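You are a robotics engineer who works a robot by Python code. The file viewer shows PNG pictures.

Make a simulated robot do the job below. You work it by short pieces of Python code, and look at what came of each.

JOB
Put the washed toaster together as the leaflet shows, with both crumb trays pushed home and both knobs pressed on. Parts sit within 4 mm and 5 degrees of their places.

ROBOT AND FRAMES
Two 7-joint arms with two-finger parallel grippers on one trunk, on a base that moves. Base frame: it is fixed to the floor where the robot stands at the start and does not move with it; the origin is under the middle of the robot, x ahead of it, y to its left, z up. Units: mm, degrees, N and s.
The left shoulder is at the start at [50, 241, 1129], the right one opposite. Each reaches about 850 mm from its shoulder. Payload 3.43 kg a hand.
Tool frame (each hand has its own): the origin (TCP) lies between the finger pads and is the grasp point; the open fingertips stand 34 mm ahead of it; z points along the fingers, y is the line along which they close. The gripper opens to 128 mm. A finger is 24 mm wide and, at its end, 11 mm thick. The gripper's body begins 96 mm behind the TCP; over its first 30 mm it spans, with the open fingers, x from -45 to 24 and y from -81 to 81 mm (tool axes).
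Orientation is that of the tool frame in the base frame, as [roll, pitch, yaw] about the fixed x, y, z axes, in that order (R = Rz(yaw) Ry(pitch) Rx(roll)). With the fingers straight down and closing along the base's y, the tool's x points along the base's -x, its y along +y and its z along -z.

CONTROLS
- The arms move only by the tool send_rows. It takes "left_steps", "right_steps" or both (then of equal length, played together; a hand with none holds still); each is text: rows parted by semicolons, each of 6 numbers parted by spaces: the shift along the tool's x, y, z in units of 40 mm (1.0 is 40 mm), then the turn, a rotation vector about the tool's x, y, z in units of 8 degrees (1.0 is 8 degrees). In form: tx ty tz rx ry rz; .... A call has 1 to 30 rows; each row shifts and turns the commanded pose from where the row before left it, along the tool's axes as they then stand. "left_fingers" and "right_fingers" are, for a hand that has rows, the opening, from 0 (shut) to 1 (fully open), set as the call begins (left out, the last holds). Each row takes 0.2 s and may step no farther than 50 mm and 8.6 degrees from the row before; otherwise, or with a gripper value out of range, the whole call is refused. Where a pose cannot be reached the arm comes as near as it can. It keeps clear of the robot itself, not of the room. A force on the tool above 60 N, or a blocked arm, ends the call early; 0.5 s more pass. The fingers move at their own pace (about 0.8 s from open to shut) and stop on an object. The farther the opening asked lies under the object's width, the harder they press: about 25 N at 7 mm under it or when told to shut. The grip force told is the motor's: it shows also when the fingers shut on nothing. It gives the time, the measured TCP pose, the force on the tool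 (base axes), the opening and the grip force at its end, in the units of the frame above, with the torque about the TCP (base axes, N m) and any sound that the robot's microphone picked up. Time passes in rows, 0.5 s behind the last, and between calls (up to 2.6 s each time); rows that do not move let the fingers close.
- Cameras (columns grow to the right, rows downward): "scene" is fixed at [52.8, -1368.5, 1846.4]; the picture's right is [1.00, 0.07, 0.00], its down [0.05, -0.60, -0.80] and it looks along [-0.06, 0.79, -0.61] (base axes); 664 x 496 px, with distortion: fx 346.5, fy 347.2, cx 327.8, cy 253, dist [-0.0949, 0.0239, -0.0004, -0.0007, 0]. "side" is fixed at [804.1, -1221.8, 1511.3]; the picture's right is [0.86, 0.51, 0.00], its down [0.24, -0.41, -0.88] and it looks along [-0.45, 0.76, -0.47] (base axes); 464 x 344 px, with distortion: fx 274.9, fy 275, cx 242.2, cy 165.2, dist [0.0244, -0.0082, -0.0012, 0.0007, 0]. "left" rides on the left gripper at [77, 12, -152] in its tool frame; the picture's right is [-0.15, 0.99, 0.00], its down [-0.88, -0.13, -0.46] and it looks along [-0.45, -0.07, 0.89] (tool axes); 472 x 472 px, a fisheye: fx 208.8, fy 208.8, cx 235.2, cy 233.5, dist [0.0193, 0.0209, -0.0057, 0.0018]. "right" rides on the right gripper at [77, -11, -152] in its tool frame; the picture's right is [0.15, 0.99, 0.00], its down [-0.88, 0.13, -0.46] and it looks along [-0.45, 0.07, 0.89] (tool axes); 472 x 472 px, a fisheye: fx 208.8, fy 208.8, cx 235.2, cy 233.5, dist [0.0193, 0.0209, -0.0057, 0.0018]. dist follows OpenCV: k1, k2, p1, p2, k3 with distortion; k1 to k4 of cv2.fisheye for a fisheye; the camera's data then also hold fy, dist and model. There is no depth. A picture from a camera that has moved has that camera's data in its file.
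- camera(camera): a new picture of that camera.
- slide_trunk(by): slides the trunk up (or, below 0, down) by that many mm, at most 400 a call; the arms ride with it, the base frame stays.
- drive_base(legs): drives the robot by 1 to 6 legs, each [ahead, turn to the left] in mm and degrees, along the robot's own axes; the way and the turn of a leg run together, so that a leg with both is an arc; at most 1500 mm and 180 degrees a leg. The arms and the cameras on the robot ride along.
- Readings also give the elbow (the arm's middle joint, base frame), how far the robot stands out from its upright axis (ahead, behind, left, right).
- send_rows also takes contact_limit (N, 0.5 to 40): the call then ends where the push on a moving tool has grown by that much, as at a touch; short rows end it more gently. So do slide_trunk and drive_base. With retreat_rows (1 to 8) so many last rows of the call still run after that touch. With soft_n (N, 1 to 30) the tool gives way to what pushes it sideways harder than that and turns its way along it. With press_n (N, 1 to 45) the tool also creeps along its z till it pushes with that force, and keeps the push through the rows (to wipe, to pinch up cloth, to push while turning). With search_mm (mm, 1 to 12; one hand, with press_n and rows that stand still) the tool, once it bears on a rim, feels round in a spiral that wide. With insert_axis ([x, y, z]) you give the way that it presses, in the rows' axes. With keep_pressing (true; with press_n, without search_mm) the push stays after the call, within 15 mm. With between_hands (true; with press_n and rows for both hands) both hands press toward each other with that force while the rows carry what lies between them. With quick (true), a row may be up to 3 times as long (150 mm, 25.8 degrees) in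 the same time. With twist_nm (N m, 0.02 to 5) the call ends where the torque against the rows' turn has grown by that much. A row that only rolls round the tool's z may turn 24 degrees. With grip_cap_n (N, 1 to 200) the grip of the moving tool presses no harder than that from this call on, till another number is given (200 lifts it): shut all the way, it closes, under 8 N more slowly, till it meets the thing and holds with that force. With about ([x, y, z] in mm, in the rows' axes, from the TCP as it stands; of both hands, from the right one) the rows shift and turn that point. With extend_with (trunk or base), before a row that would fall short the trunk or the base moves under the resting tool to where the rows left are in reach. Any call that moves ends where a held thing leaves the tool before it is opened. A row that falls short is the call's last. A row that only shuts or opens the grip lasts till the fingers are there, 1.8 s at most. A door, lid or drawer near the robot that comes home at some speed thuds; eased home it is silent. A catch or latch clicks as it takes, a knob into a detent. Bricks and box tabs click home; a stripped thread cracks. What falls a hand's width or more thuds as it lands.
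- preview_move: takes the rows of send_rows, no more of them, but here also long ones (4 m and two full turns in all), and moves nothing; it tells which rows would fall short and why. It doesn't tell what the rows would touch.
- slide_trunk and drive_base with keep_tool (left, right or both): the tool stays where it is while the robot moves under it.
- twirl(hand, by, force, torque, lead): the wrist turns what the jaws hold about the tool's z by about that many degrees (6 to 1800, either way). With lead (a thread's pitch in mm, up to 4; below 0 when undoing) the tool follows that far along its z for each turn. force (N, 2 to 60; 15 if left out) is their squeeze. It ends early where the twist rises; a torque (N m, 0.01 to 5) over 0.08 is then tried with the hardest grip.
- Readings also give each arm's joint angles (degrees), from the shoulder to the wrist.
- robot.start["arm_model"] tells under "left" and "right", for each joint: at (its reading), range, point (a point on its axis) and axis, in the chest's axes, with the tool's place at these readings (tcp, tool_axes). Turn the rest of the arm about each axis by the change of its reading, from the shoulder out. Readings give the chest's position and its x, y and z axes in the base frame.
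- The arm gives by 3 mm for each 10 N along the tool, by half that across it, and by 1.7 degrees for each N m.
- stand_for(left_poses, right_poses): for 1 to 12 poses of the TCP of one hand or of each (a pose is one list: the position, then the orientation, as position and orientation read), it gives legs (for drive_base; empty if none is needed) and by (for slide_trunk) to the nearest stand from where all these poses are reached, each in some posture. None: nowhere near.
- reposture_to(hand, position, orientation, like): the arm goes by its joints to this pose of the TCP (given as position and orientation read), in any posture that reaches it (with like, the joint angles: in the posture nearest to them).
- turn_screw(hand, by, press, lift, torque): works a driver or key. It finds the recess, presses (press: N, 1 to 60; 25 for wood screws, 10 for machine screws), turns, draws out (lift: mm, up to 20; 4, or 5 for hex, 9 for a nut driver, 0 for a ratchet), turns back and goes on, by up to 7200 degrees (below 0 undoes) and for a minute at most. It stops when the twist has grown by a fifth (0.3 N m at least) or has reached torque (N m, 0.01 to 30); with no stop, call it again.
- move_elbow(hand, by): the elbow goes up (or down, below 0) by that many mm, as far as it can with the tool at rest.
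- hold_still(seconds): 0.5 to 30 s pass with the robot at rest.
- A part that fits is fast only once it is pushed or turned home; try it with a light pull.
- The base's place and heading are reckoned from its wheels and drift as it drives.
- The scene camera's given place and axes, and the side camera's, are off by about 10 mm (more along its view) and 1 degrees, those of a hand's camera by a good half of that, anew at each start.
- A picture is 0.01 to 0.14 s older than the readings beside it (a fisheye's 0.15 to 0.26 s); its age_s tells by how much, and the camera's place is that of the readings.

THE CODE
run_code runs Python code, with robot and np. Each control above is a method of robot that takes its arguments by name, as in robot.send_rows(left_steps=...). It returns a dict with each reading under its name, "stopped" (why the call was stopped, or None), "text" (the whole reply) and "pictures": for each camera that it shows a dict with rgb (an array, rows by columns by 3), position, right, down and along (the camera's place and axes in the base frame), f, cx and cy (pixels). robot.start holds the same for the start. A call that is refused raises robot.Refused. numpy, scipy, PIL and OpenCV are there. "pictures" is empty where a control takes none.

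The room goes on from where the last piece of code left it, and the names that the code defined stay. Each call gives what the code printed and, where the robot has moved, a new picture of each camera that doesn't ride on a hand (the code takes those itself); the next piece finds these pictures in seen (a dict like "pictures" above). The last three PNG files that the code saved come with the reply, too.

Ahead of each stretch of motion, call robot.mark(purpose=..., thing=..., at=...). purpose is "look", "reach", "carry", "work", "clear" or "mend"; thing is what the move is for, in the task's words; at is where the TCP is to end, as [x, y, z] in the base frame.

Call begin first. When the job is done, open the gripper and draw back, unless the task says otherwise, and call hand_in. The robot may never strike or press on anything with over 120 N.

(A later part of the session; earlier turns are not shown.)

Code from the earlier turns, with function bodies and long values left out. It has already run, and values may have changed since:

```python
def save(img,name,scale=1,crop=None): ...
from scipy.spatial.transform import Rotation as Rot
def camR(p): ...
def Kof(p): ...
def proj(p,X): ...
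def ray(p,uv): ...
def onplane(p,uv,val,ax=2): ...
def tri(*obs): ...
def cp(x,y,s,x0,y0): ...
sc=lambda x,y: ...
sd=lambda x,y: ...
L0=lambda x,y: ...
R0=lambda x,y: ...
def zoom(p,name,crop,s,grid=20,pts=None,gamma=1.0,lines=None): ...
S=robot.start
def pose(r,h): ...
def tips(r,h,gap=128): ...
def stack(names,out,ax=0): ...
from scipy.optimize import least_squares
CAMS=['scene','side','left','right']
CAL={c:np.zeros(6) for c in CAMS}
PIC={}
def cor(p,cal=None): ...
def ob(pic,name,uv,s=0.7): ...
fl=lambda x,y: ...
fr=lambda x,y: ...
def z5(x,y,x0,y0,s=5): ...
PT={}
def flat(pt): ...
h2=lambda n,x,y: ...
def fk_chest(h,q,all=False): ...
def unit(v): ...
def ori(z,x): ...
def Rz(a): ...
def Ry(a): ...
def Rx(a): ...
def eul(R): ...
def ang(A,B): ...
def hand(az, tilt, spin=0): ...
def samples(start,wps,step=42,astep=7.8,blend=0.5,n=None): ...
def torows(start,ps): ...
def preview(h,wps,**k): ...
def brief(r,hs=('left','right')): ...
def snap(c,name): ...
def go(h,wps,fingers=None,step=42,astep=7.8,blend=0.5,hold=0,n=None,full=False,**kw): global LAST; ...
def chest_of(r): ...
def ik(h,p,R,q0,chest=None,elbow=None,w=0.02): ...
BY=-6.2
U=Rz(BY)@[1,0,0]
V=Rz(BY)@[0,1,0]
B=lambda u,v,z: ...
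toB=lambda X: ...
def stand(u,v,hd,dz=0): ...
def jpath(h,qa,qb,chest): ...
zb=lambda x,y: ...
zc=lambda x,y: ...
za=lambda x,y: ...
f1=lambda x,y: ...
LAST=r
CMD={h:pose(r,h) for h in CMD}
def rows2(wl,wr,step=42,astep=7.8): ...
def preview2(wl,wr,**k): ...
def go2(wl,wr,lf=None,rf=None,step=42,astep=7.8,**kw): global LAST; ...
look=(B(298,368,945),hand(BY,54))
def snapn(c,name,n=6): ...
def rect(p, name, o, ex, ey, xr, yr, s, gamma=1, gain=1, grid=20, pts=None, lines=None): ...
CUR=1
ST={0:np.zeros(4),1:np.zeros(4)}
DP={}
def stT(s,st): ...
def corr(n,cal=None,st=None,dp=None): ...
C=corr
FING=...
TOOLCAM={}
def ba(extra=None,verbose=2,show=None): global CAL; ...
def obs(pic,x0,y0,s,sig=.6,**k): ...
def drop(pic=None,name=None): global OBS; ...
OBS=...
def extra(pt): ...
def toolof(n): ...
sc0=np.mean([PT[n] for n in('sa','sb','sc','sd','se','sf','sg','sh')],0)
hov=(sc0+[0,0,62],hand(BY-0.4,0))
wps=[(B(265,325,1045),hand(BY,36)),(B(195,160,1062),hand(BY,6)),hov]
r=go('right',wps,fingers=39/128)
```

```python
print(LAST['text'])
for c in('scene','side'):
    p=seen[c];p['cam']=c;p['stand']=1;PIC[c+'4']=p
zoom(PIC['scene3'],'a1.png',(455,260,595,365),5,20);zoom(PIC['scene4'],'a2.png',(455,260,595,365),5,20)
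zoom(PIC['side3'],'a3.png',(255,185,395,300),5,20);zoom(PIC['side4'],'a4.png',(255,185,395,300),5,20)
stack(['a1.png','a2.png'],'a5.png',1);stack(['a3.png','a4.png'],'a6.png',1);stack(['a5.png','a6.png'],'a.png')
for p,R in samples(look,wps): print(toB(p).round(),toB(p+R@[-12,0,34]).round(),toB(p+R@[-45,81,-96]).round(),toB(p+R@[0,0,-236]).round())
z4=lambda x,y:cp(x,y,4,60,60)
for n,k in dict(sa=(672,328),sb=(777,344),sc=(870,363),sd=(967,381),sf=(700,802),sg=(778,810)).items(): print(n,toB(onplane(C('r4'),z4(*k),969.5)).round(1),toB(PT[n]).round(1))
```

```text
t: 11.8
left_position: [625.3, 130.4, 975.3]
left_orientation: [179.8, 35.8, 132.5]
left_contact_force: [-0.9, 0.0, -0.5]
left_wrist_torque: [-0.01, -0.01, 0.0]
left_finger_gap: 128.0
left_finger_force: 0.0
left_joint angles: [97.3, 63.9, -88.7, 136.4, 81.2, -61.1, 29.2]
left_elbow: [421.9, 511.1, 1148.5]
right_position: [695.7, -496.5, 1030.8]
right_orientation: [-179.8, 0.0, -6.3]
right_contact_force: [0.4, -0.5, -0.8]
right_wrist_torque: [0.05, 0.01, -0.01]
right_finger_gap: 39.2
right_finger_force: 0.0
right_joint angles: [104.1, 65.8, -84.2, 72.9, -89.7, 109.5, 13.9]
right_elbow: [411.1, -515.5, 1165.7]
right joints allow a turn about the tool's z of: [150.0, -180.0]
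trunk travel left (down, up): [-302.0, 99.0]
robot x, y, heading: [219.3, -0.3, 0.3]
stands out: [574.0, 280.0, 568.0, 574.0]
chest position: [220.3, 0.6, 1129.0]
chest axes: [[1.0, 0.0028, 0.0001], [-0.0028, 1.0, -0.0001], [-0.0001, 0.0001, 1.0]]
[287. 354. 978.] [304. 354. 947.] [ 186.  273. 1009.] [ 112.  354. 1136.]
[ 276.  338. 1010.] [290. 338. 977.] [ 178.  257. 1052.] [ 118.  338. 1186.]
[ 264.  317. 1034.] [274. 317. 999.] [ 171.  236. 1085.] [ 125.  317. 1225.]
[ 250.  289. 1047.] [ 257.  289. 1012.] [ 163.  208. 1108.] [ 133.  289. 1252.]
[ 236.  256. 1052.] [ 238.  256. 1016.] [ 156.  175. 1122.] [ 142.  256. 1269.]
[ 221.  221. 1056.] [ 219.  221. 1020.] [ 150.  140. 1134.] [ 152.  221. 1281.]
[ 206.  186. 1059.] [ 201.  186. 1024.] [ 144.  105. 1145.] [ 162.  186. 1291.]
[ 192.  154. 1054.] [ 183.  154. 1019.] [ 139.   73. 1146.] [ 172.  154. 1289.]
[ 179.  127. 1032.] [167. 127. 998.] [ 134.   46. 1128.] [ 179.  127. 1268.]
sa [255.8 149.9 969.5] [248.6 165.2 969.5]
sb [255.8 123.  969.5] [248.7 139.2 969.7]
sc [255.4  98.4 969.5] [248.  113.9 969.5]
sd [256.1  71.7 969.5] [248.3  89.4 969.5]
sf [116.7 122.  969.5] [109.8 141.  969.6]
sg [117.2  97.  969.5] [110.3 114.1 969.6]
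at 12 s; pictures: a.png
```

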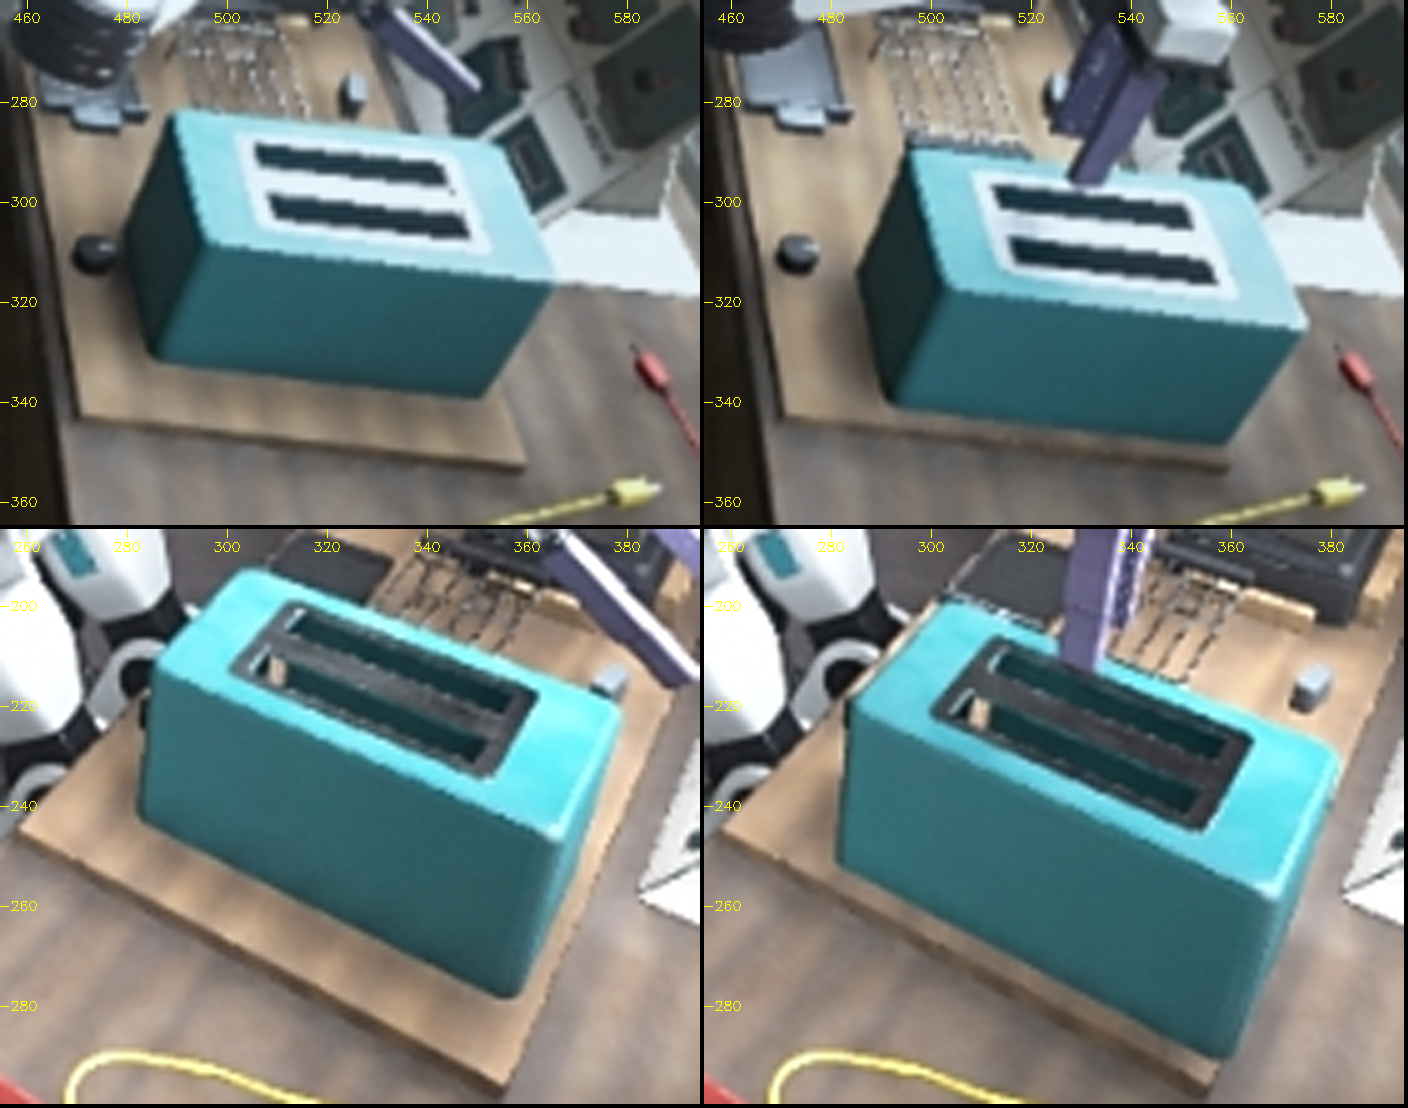

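```python
snapn('right','r5',4);PIC['r5']['stand']=1
print(PIC['r5']['position'],PIC['r4']['position'],PIC['r5']['age_s'])
zoom(PIC['r5'],'a.png',(60,60,420,330),4,20,gamma=.8,pts=proj(C('r5'),[PT[n] for n in('sa','sb','sc','sd','se','sf','sg','sh','dial','bNR','u1a','u1b','lev','rkFR','rkNR','rkFL','rkNL','lBR')]))
snap('scene','scene5');PIC['scene5']['stand']=1
print(np.abs(PIC['scene5']['rgb'].astype(float)-PIC['scene4']['rgb'])[280:350,480:580].mean())
```

```text
[ 773.  -493.1 1182.4] [ 773.  -493.1 1182.4] 0.194
0.7984285714285714
at 12 s; pictures: a.png
```

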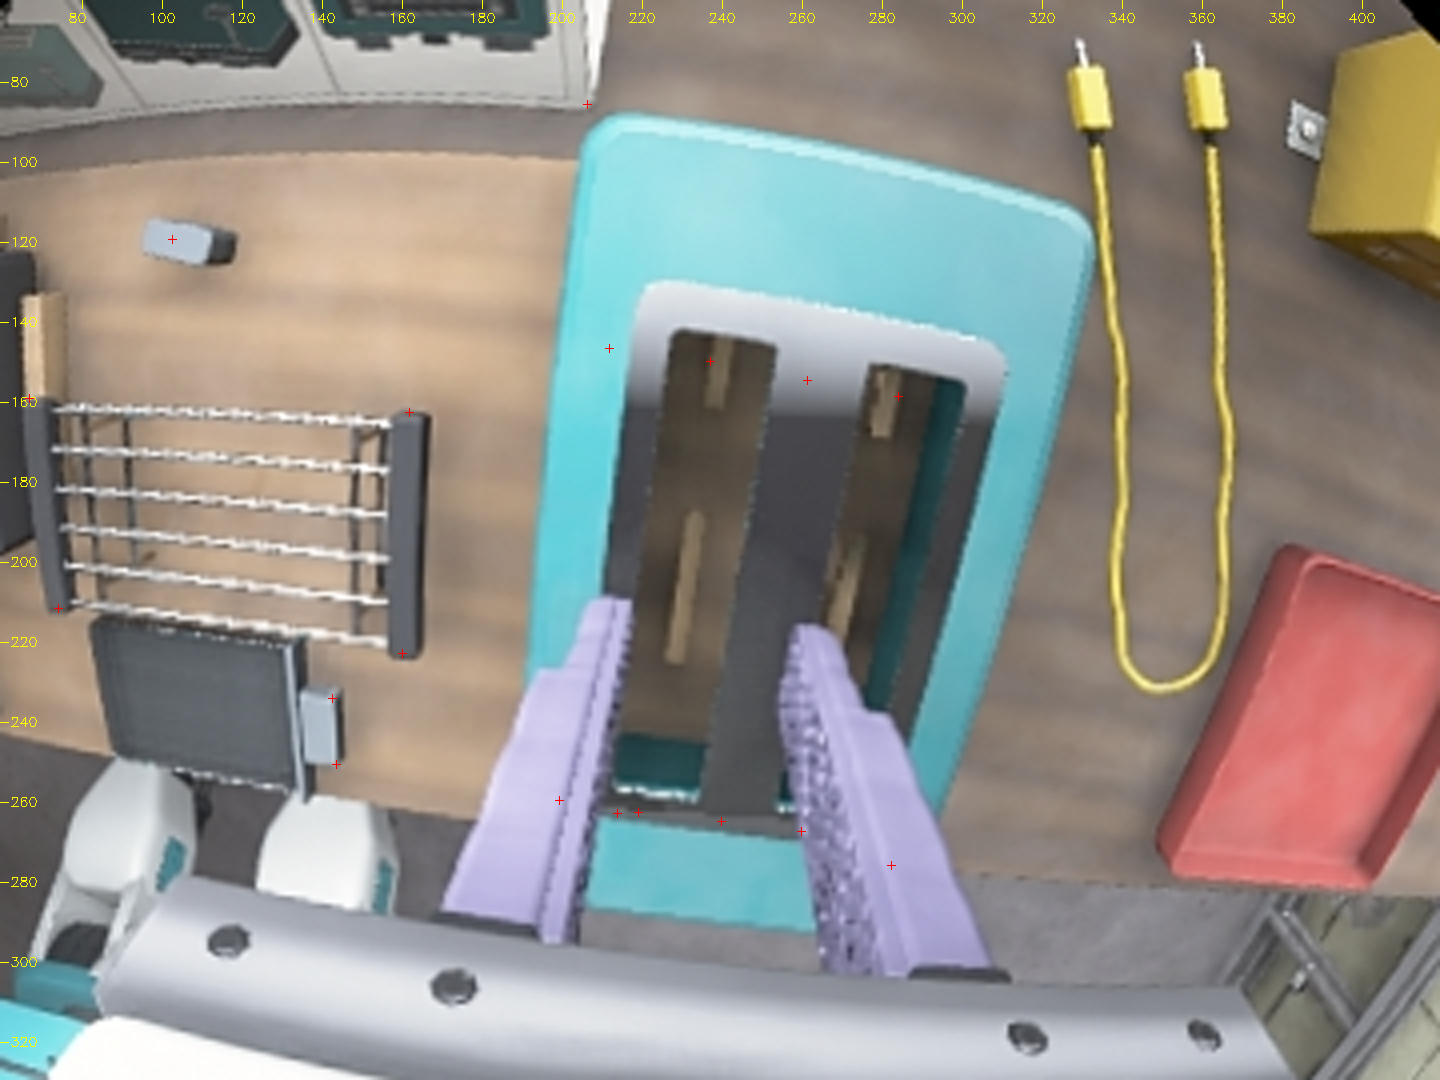

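```python
def shellrect(n,name):
    return rect(C(n),name,B(0,0,969.5),U,V,(30,350),(0,230),2.2,grid=20,lines=[[(110,89),(248,89),(248,114),(110,114),(110,89)],[(110,140),(248,140),(248,166),(110,166),(110,140)]])
shellrect('scene3','a1.png');shellrect('scene4','a2.png');shellrect('side3','a3.png');shellrect('side4','a4.png')
stack(['a1.png','a2.png'],'a5.png',1);stack(['a3.png','a4.png'],'a6.png',1);stack(['a5.png','a6.png'],'a.png')
shellrect('r5','b1.png');shellrect('l2','b2.png');stack(['b1.png','b2.png'],'b.png',1)
print(PIC['scene4']['age_s'],PIC['scene5']['age_s'])
```

```text
0.049 0.049
at 12 s; pictures: a.png, b.png
```

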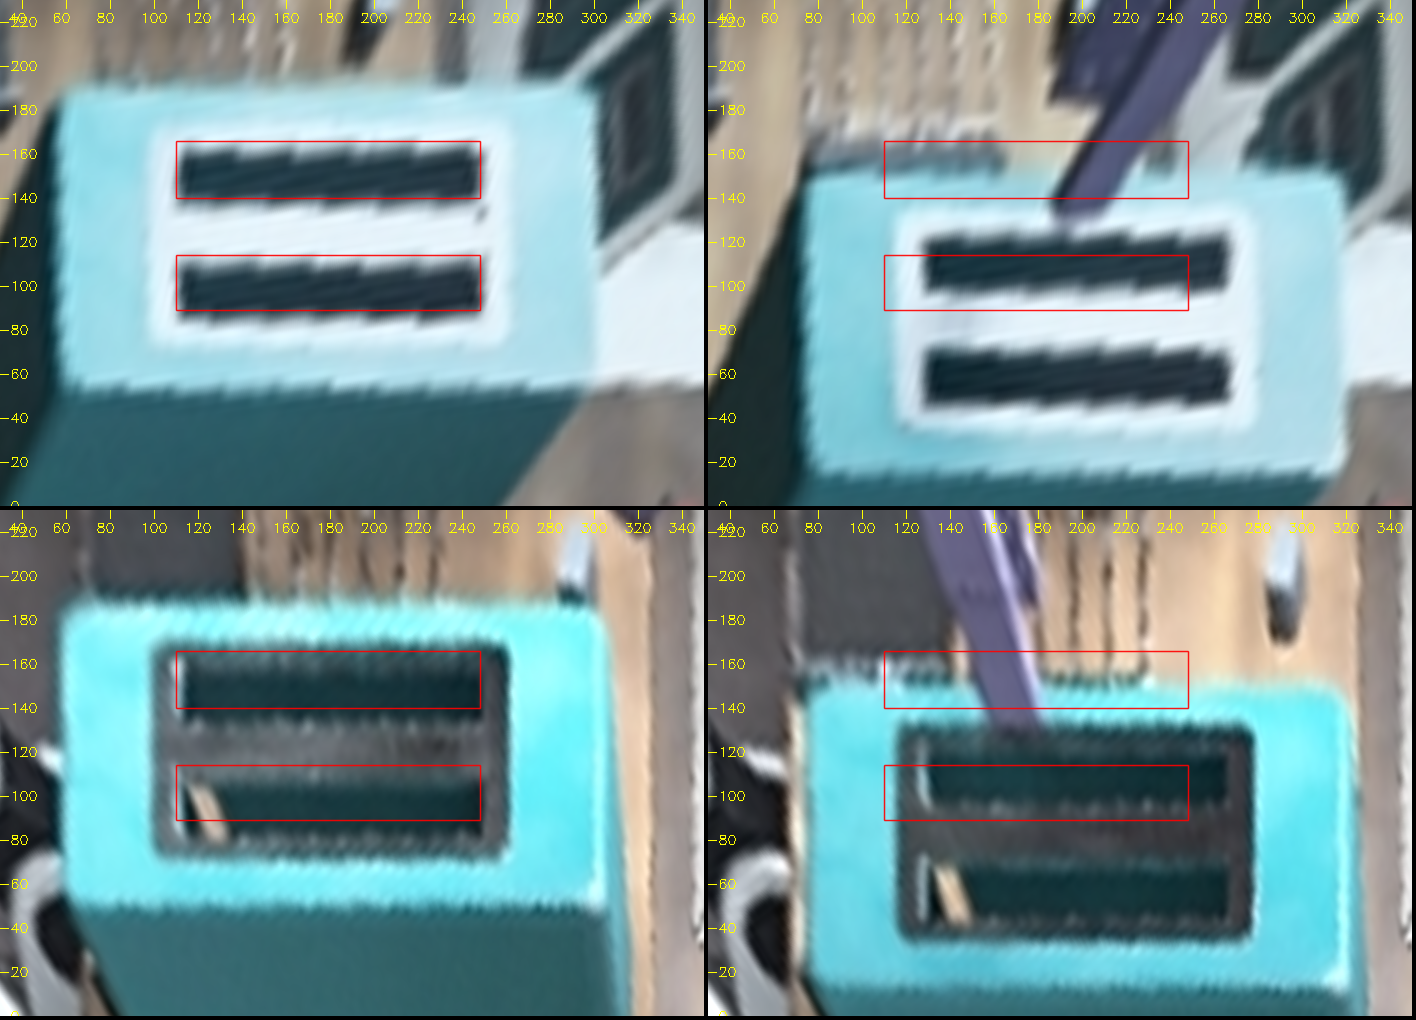

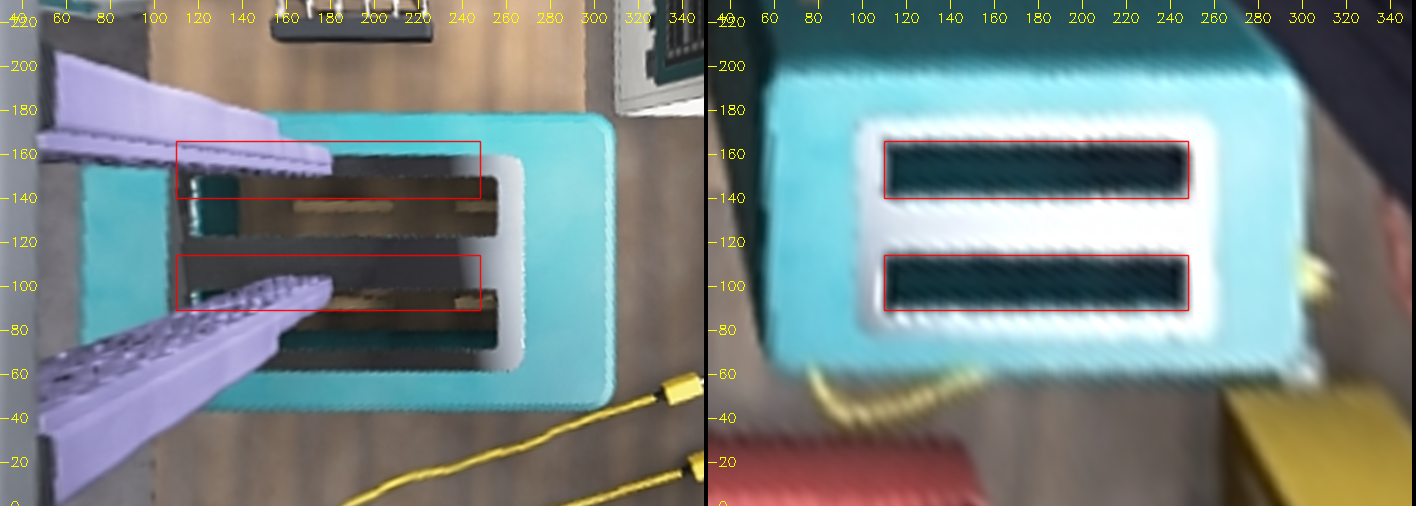

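```python
r=robot.hold_still(seconds=0.6);LAST=r;brief(r)
def snaps(c,name,n=3):
    snapn(c,name,n);PIC[name]['stand']=CUR
snaps('right','r5');snaps('scene','scene5',1);snaps('side','side5',1)
shellrect('scene5','a1.png');shellrect('side5','a2.png');stack(['a1.png','a2.png'],'a.png',1)
zoom(PIC['r5'],'b.png',(60,60,420,330),4,20,gamma=.8)
```

```text
t 12.6 stopped: None []
left [625.4, 130.2, 975.4] [179.8, 35.8, 132.5] F [-0.4, 0.2, 0.8] T [-0.02, 0.01, 0.04] gap 128.0 0.0 q [97.3, 63.9, -88.7, 136.4, 81.2, -61.1, 29.2] elbow [421.9, 511.1, 1148.5]
   off cmd [ 1.2 -1.1  0.4] 0.32
right [696.1, -496.3, 1030.9] [-180.0, -0.1, -6.5] F [-0.8, 0.2, -0.6] T [0.01, 0.0, -0.02] gap 39.2 0.1 q [104.1, 65.8, -84.3, 73.1, -89.8, 109.4, 14.1] elbow [411.1, -515.5, 1165.7]
   off cmd [ 0.1  1.7 -0.7] 0.14
at 13 s; pictures: scene, side, a.png, b.png
```

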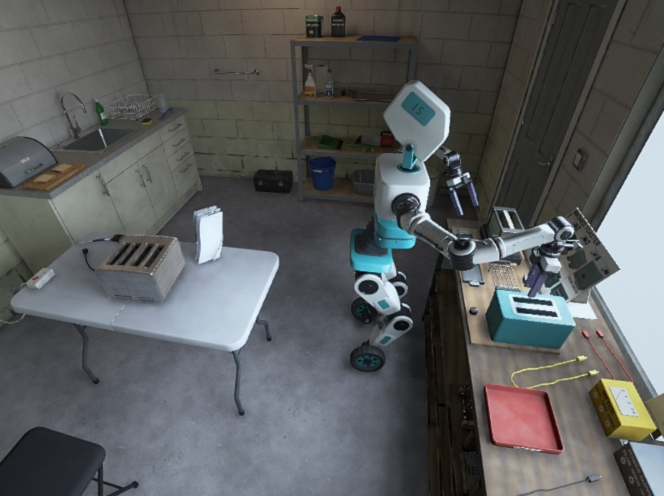

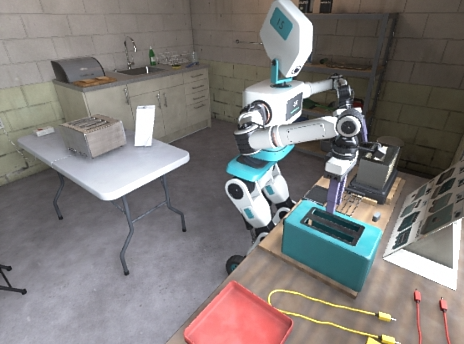

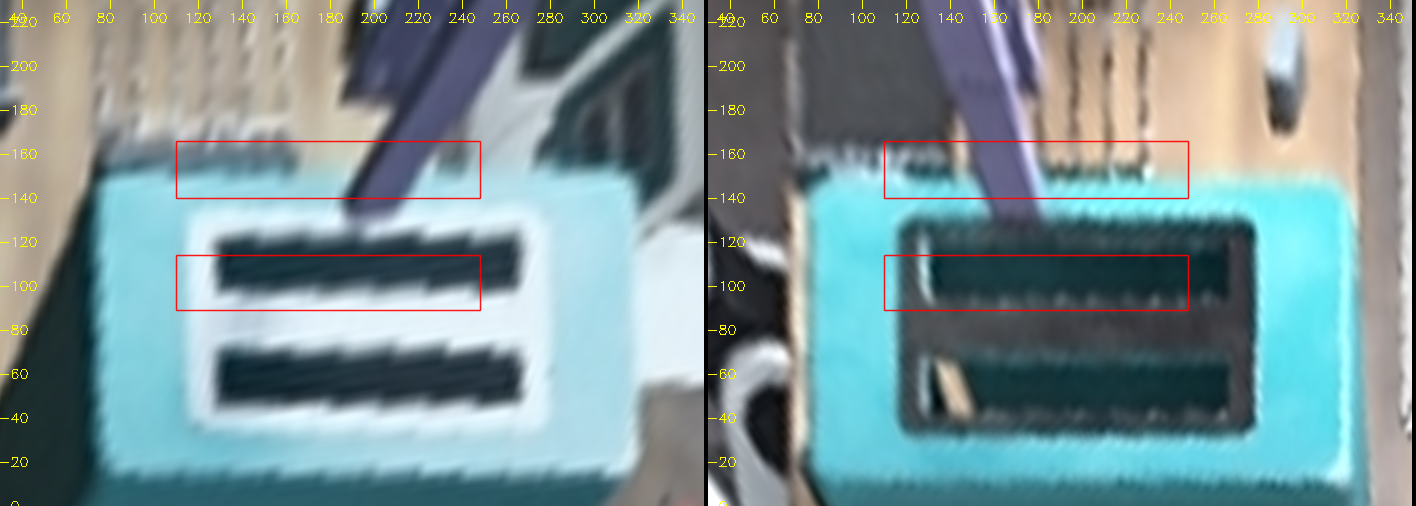

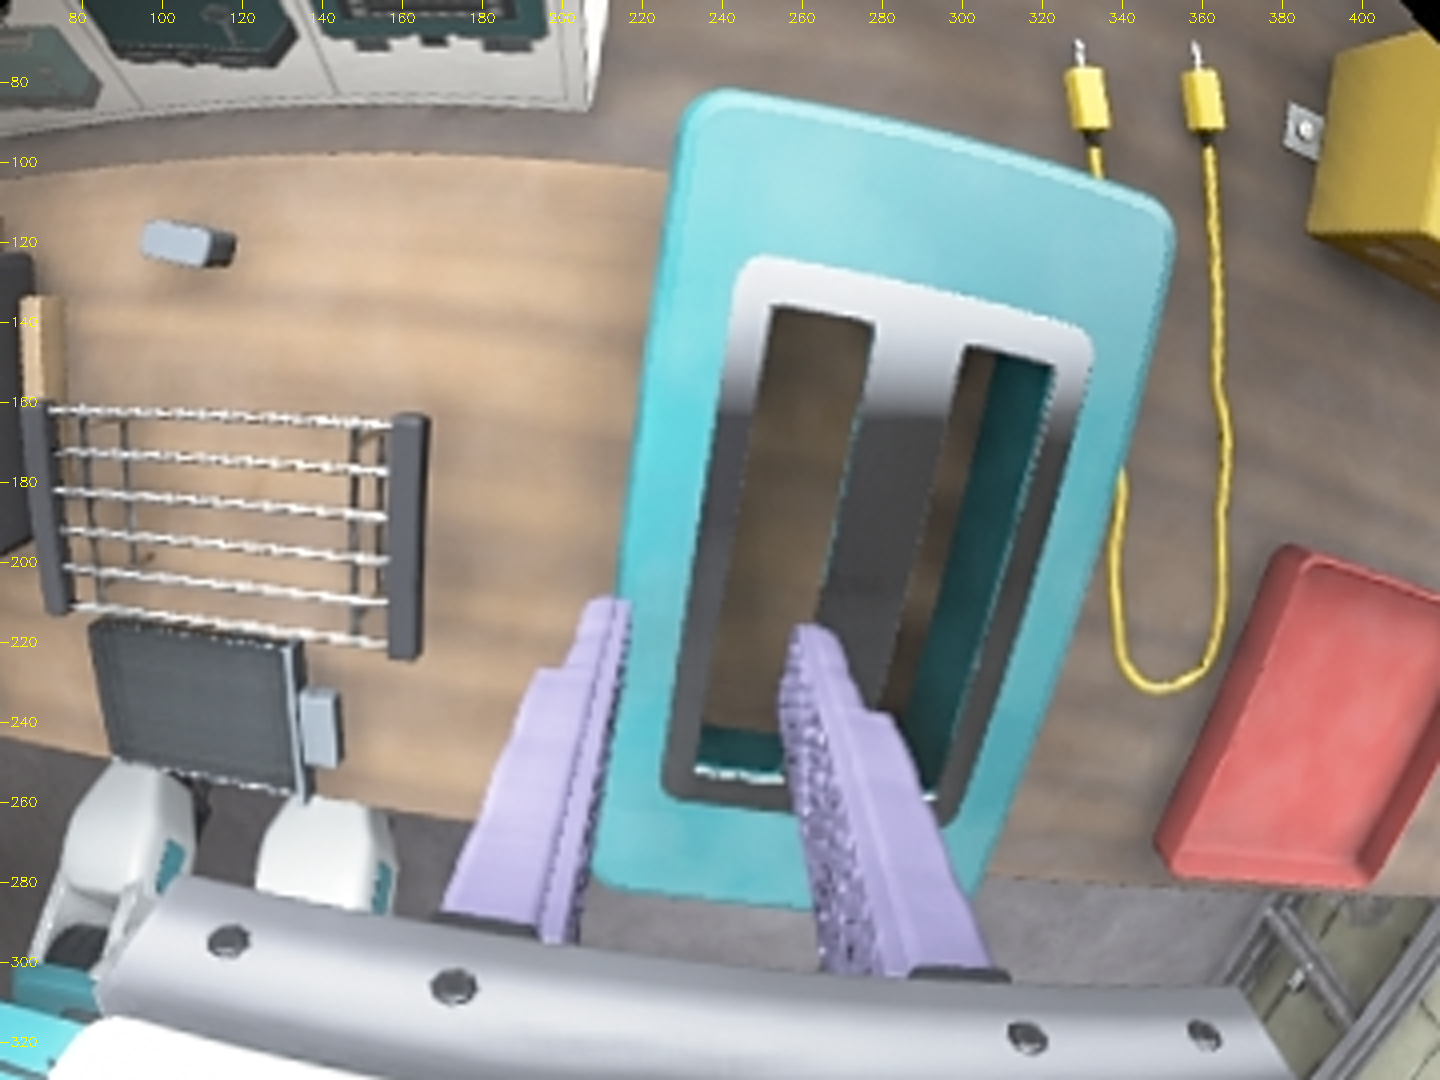

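```python
obs('r5',60,60,4,lev=(175,241),lBR=(587,106),u1b=(334,690),u1a=(336,767))
obs('r5',60,60,4,1.2,rkFR=(409,413),rkNR=(403,655),rkNL=(57,611),rkFL=(30,400))
FING+= [('right',(12,-19.6,34),cp(629,600,4,60,60),.6),('right',(12,19.6,34),cp(793,624,4,60,60),.6),('right',(-12,19.6,34),cp(779,692,4,60,60),1)]
ba(extra,2,show=['lev','u1a','u1b','cFL','cNR','sa','bNL'])
rect(C('r5'),'a.png',B(0,0,969.5),U,V,(60,340),(5,175),5,grid=10)
print(toB(toolof('r5')[0]),eul(toolof('r5')[1]))
```

```text
scene [ -2.77   0.11 -21.34  -1.86  -0.22   0.37]
side [ 2.26 -2.83  2.22 -0.51 -0.32 -0.02]
left [ 1.2   1.34  2.86 -0.18 -0.16 -0.39]
right [-1.48 -4.62 -8.99  0.3   0.12 -0.19]
{0: [-2.38, 1.05, -0.42, 0.1], 1: [0.0, 0.0, 0.0, 0.0]}
{'l2': [-0.08, -0.18, -0.0, 0.0, 0.03, -0.15], 'l3': [0.17, 0.19, 0.07, -0.04, 0.03, 0.16], 'left0': [0.02, -0.09, 0.06, -0.05, -0.02, -0.06], 'r1': [-0.3, 0.07, 0.05, -0.02, -0.01, 0.09], 'r2': [-0.16, -0.09, 0.07, 0.01, 0.02, 0.03], 'r3': [0.08, -0.01, -0.14, -0.03, 0.03, -0.0], 'right0': [-0.03, 0.15, -0.02, 0.08, 0.02, -0.01], 'r5': [0.03, 0.08, 0.14, 0.04, -0.01, -0.0]}
{'lev': [277.0, 368.2, 859.7], 'u1a': [29.0, 294.6, 851.6], 'u1b': [69.0, 293.8, 851.3], 'cFL': [257.0, 694.7, 1004.1], 'cNR': [155.7, 485.9, 1004.2], 'sa': [248.5, 165.1, 969.5], 'bNL': [-1.6, 736.1, 835.5]}
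l2 []
l3 [('stem', [1.2, 0.4])]
left0 [('t2b', [-0.1, -0.8])]
r1 []
r2 [('lBR', [0.9, -0.5])]
r3 []
r5 [('u1b', [-0.2, 1.2])]
right0 [('rkFL', [0.2, -0.8])]
scene0 [('bNL', [-0.5, -1.9]), ('t2b', [0.9, -0.1])]
scene1 []
side0 [('sNL', [1.0, -0.2]), ('cNL', [0.5, -1.6]), ('cFR', [-1.0, 1.5]), ('cNR', [0.1, 1.2])]
side1 []
Fleft [[-0.3, 0.2], [0.1, -0.5], [-0.1, -0.1], [0.6, 0.6]]
Fright [[-0.0, -0.0], [-0.6, -0.1], [0.1, -0.7], [-0.5, -0.3], [1.5, 0.1], [-0.2, -0.3], [-1.2, 3.9]]
[ 178.6494745   129.38764909 1030.41297706] [-179.93540403   -0.09677356   -6.31771176]
at 13 s; pictures: a.png
```

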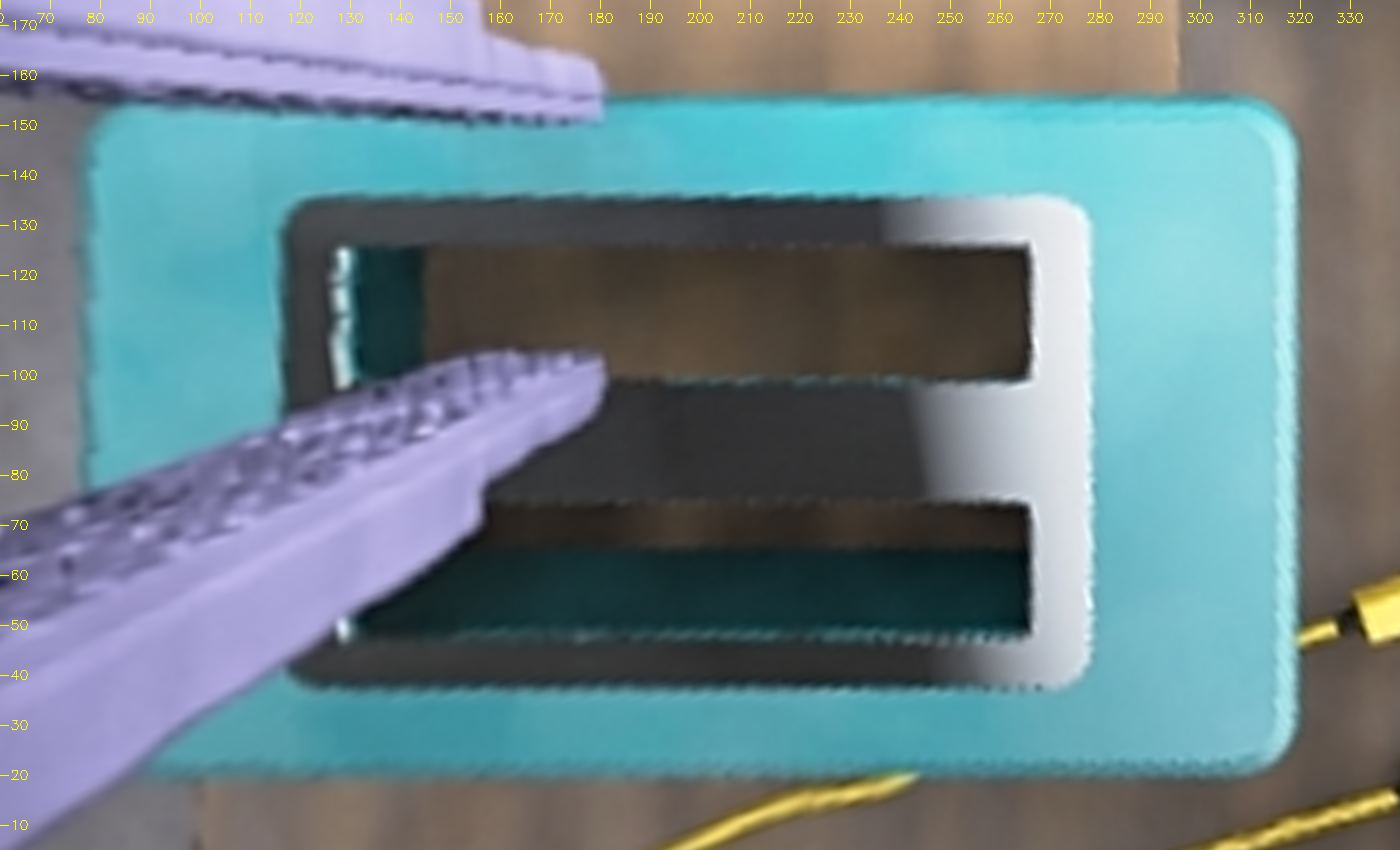

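```python
FING=FING[:-1]
g=B(197,86.2,980);Rg=hand(BY-0.1,0)
robot.mark(purpose='reach',thing='toaster shell',at=g.round().tolist())
r=go('right',[(g+[0,0,40],Rg),(g,Rg)],step=15,blend=0.3)
snaps('right','r6')
rect(C('r6'),'a.png',B(0,0,969.5),U,V,(60,340),(5,175),5,grid=10)
print(toB(toolof('r6')[0]),eul(toolof('r6')[1]))
```

```text
t 14.1 stopped: None []
right [711.2, -541.2, 979.7] [-180.0, 0.0, -6.5] F [0.2, 0.5, 0.6] T [-0.02, 0.0, -0.01] gap 39.2 0.1 q [99.2, 65.5, -87.2, 63.9, -91.5, 101.7, 4.9] elbow [416.7, -515.8, 1156.0]
   off cmd [ 2.  -0.6 -0.3] 0.2
[199.03927237  86.61722444 980.18919256] [-179.94846279   -0.00045863   -6.28684212]
at 14 s; pictures: scene, side, a.png
```

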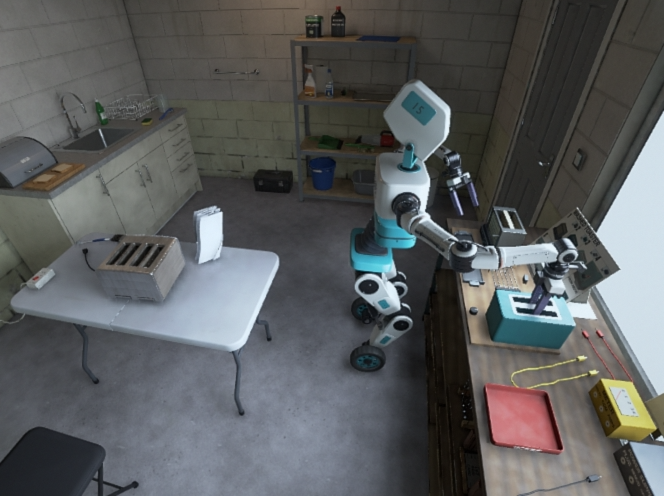

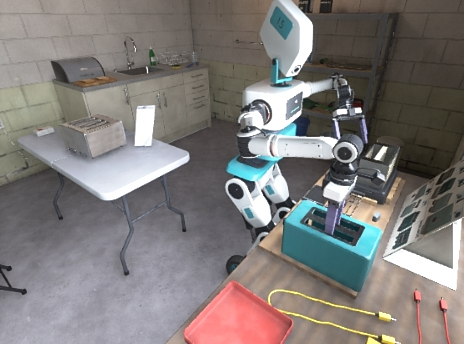

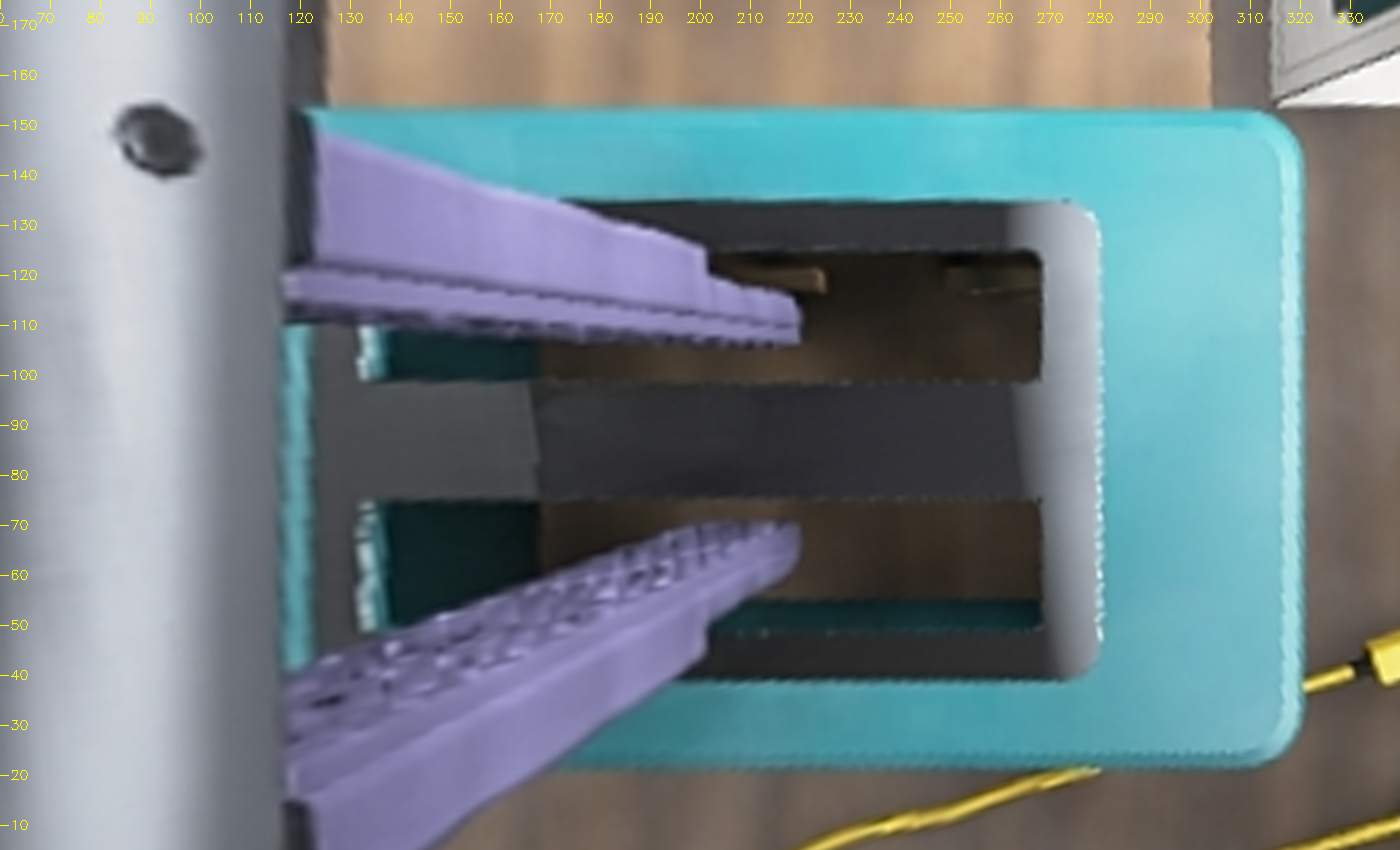

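```python
r=go('right',[CMD['right']],fingers=0.0,full=True)
snaps('right','r7')
print(toB(toolof('r7')[0]),eul(toolof('r7')[1]))
pp=[PT[n] for n in('dial','u1a','u1b','lev','rkFR','rkNR','rkFL','rkNL','lBR')]
zoom(PIC['r6'],'a1.png',(40,40,360,300),2,20,gamma=.8,pts=proj(C('r6'),pp))
zoom(PIC['r7'],'a2.png',(40,40,360,300),2,20,gamma=.8,pts=proj(C('r7'),pp))
stack(['a1.png','a2.png'],'a.png',1)
rect(C('r7'),'b.png',B(0,0,969.5),U,V,(60,340),(5,175),5,grid=10)
```

```text
t: 15.1
left_position: [625.3, 130.2, 975.3]
left_orientation: [179.8, 35.8, 132.5]
left_contact_force: [1.2, -0.8, -1.2]
left_mean force: [0.13, -0.06, 0.0]
left_wrist_torque: [-0.02, 0.0, 0.03]
left_finger_gap: 128.0
left_finger_force: 0.1
left_joint angles: [97.0, 63.9, -89.0, 136.5, 80.5, -60.8, 29.3]
left_elbow: [423.5, 512.9, 1151.9]
right_position: [711.1, -541.2, 979.8]
right_orientation: [-180.0, 0.0, -6.4]
right_contact_force: [-0.4, -0.4, 0.7]
right_mean force: [-0.01, 0.01, 0.24]
right_wrist_torque: [0.02, -0.03, -0.01]
right_finger_gap: 23.7
right_finger_force: 25.4
right_joint angles: [99.2, 65.5, -87.2, 64.0, -91.5, 101.7, 4.9]
right_elbow: [416.7, -515.8, 1156.0]
right joints allow a turn about the tool's z of: [160.0, -170.0]
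trunk travel left (down, up): [-302.0, 99.0]
robot x, y, heading: [219.3, -0.3, 0.3]
stands out: [588.0, 280.0, 568.0, 611.0]
chest position: [221.0, 0.8, 1132.1]
chest axes: [[1.0, 0.0028, 0.0], [-0.0028, 1.0, 0.0], [0.0, 0.0, 1.0]]
[198.98395888  86.63594838 980.364769  ] [-179.93666958   -0.01695738   -6.28555934]
at 15 s; pictures: scene, side, a.png, b.png
```

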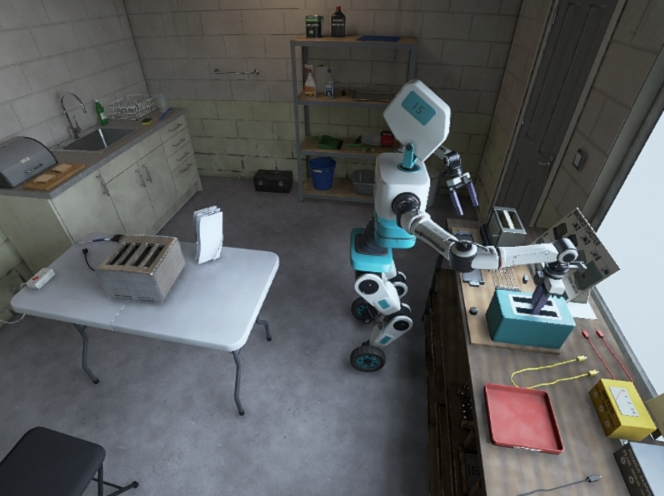

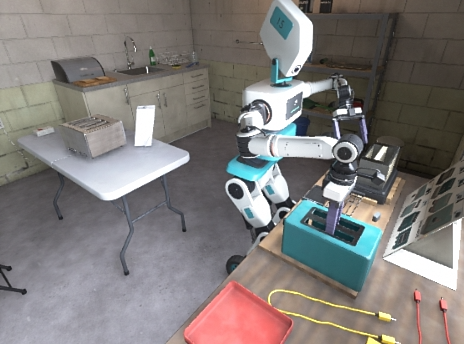

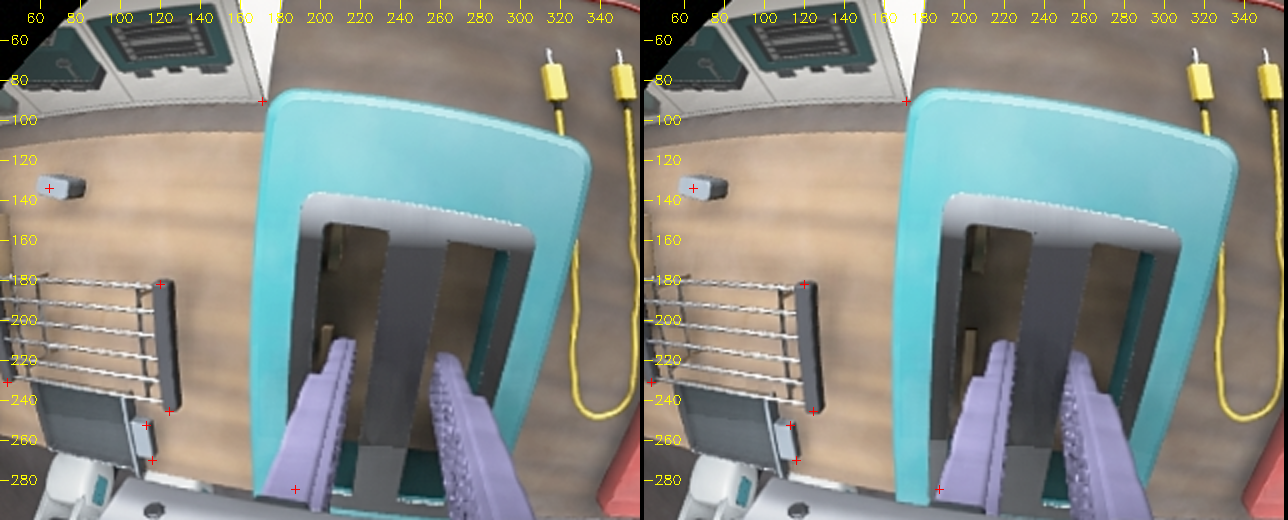

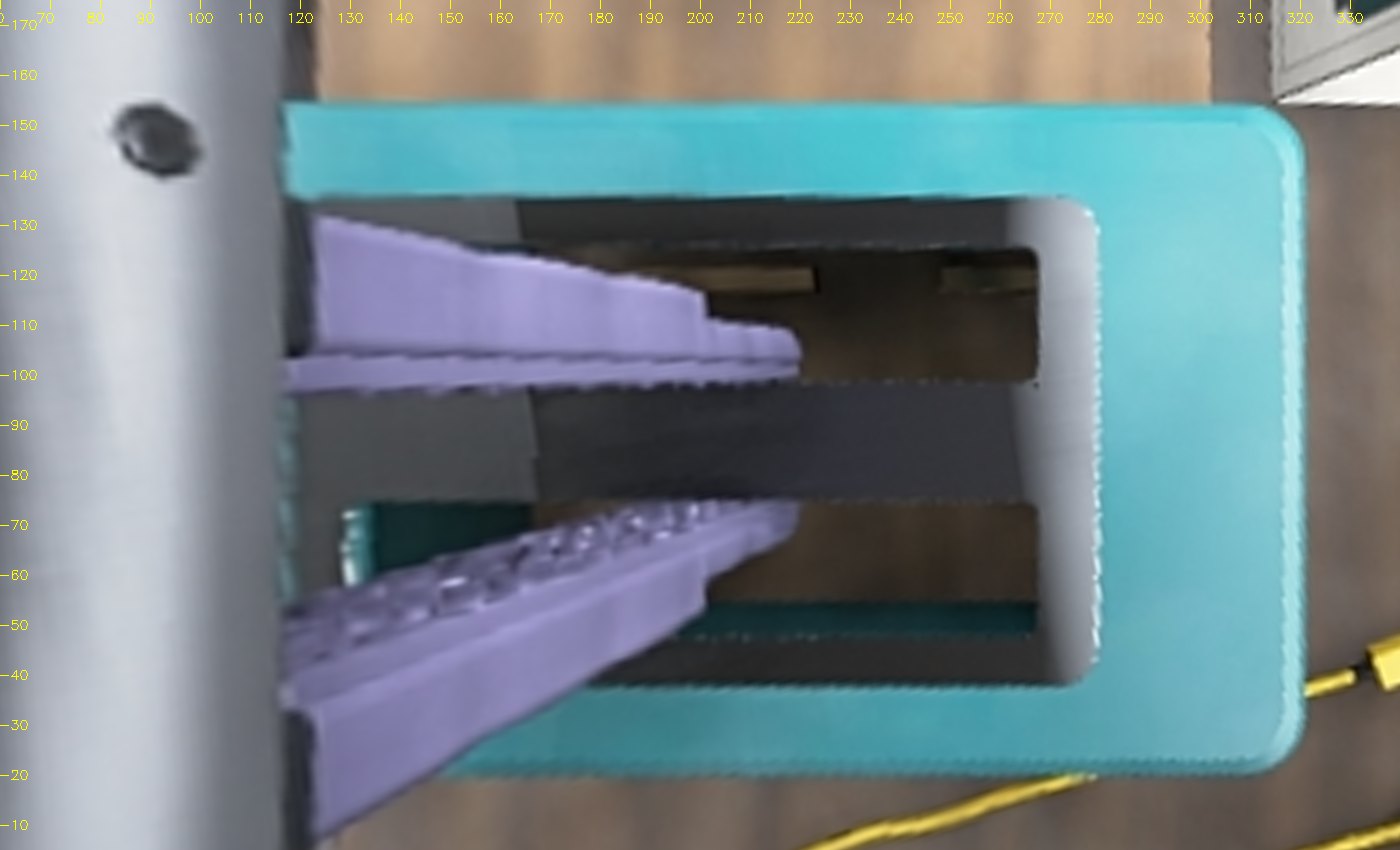

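```python
snaps('left','l7',6)
robot.mark(purpose='carry',thing='toaster shell',at=B(206,590.5,1020).round().tolist())
r=robot.slide_trunk(by=98);LAST=r;print(r['text'])
CMD={h:pose(r,h) for h in CMD}
snaps('right','r8');snaps('left','l8',6)
zoom(PIC['l7'],'a.png',(130,100,330,300),6,10,gamma=.6)
zoom(PIC['l8'],'b.png',(120,90,320,290),6,10,gamma=.6)
zoom(PIC['r8'],'c.png',(40,40,360,300),3,20,gamma=.8)
```

```text
t: 17.0
left_position: [624.8, 131.7, 1072.8]
left_orientation: [179.9, 35.7, 132.6]
left_contact_force: [-0.4, 0.9, 0.4]
left_wrist_torque: [0.02, -0.05, -0.04]
left_finger_gap: 128.0
left_finger_force: 0.1
left_joint angles: [97.1, 64.1, -89.5, 136.6, 80.4, -60.4, 29.3]
left_elbow: [422.4, 513.5, 1250.2]
right_position: [710.1, -543.0, 1077.8]
right_orientation: [-180.0, 0.0, -6.5]
right_contact_force: [-0.1, -0.1, -3.4]
right_wrist_torque: [-0.02, 0.02, 0.01]
right_finger_gap: 23.7
right_finger_force: 25.2
right_joint angles: [98.8, 65.5, -86.9, 63.9, -91.6, 101.6, 4.8]
right_elbow: [418.2, -511.1, 1255.2]
trunk travel left (down, up): [-400.0, 1.0]
robot x, y, heading: [219.3, -0.3, 0.3]
stands out: [589.0, 280.0, 568.0, 611.0]
chest position: [221.5, -0.4, 1230.6]
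chest axes: [[1.0, 0.0028, -0.0004], [-0.0028, 1.0, 0.0003], [0.0004, -0.0003, 1.0]]
at 17 s; pictures: scene, side, a.png, b.png, c.png
```

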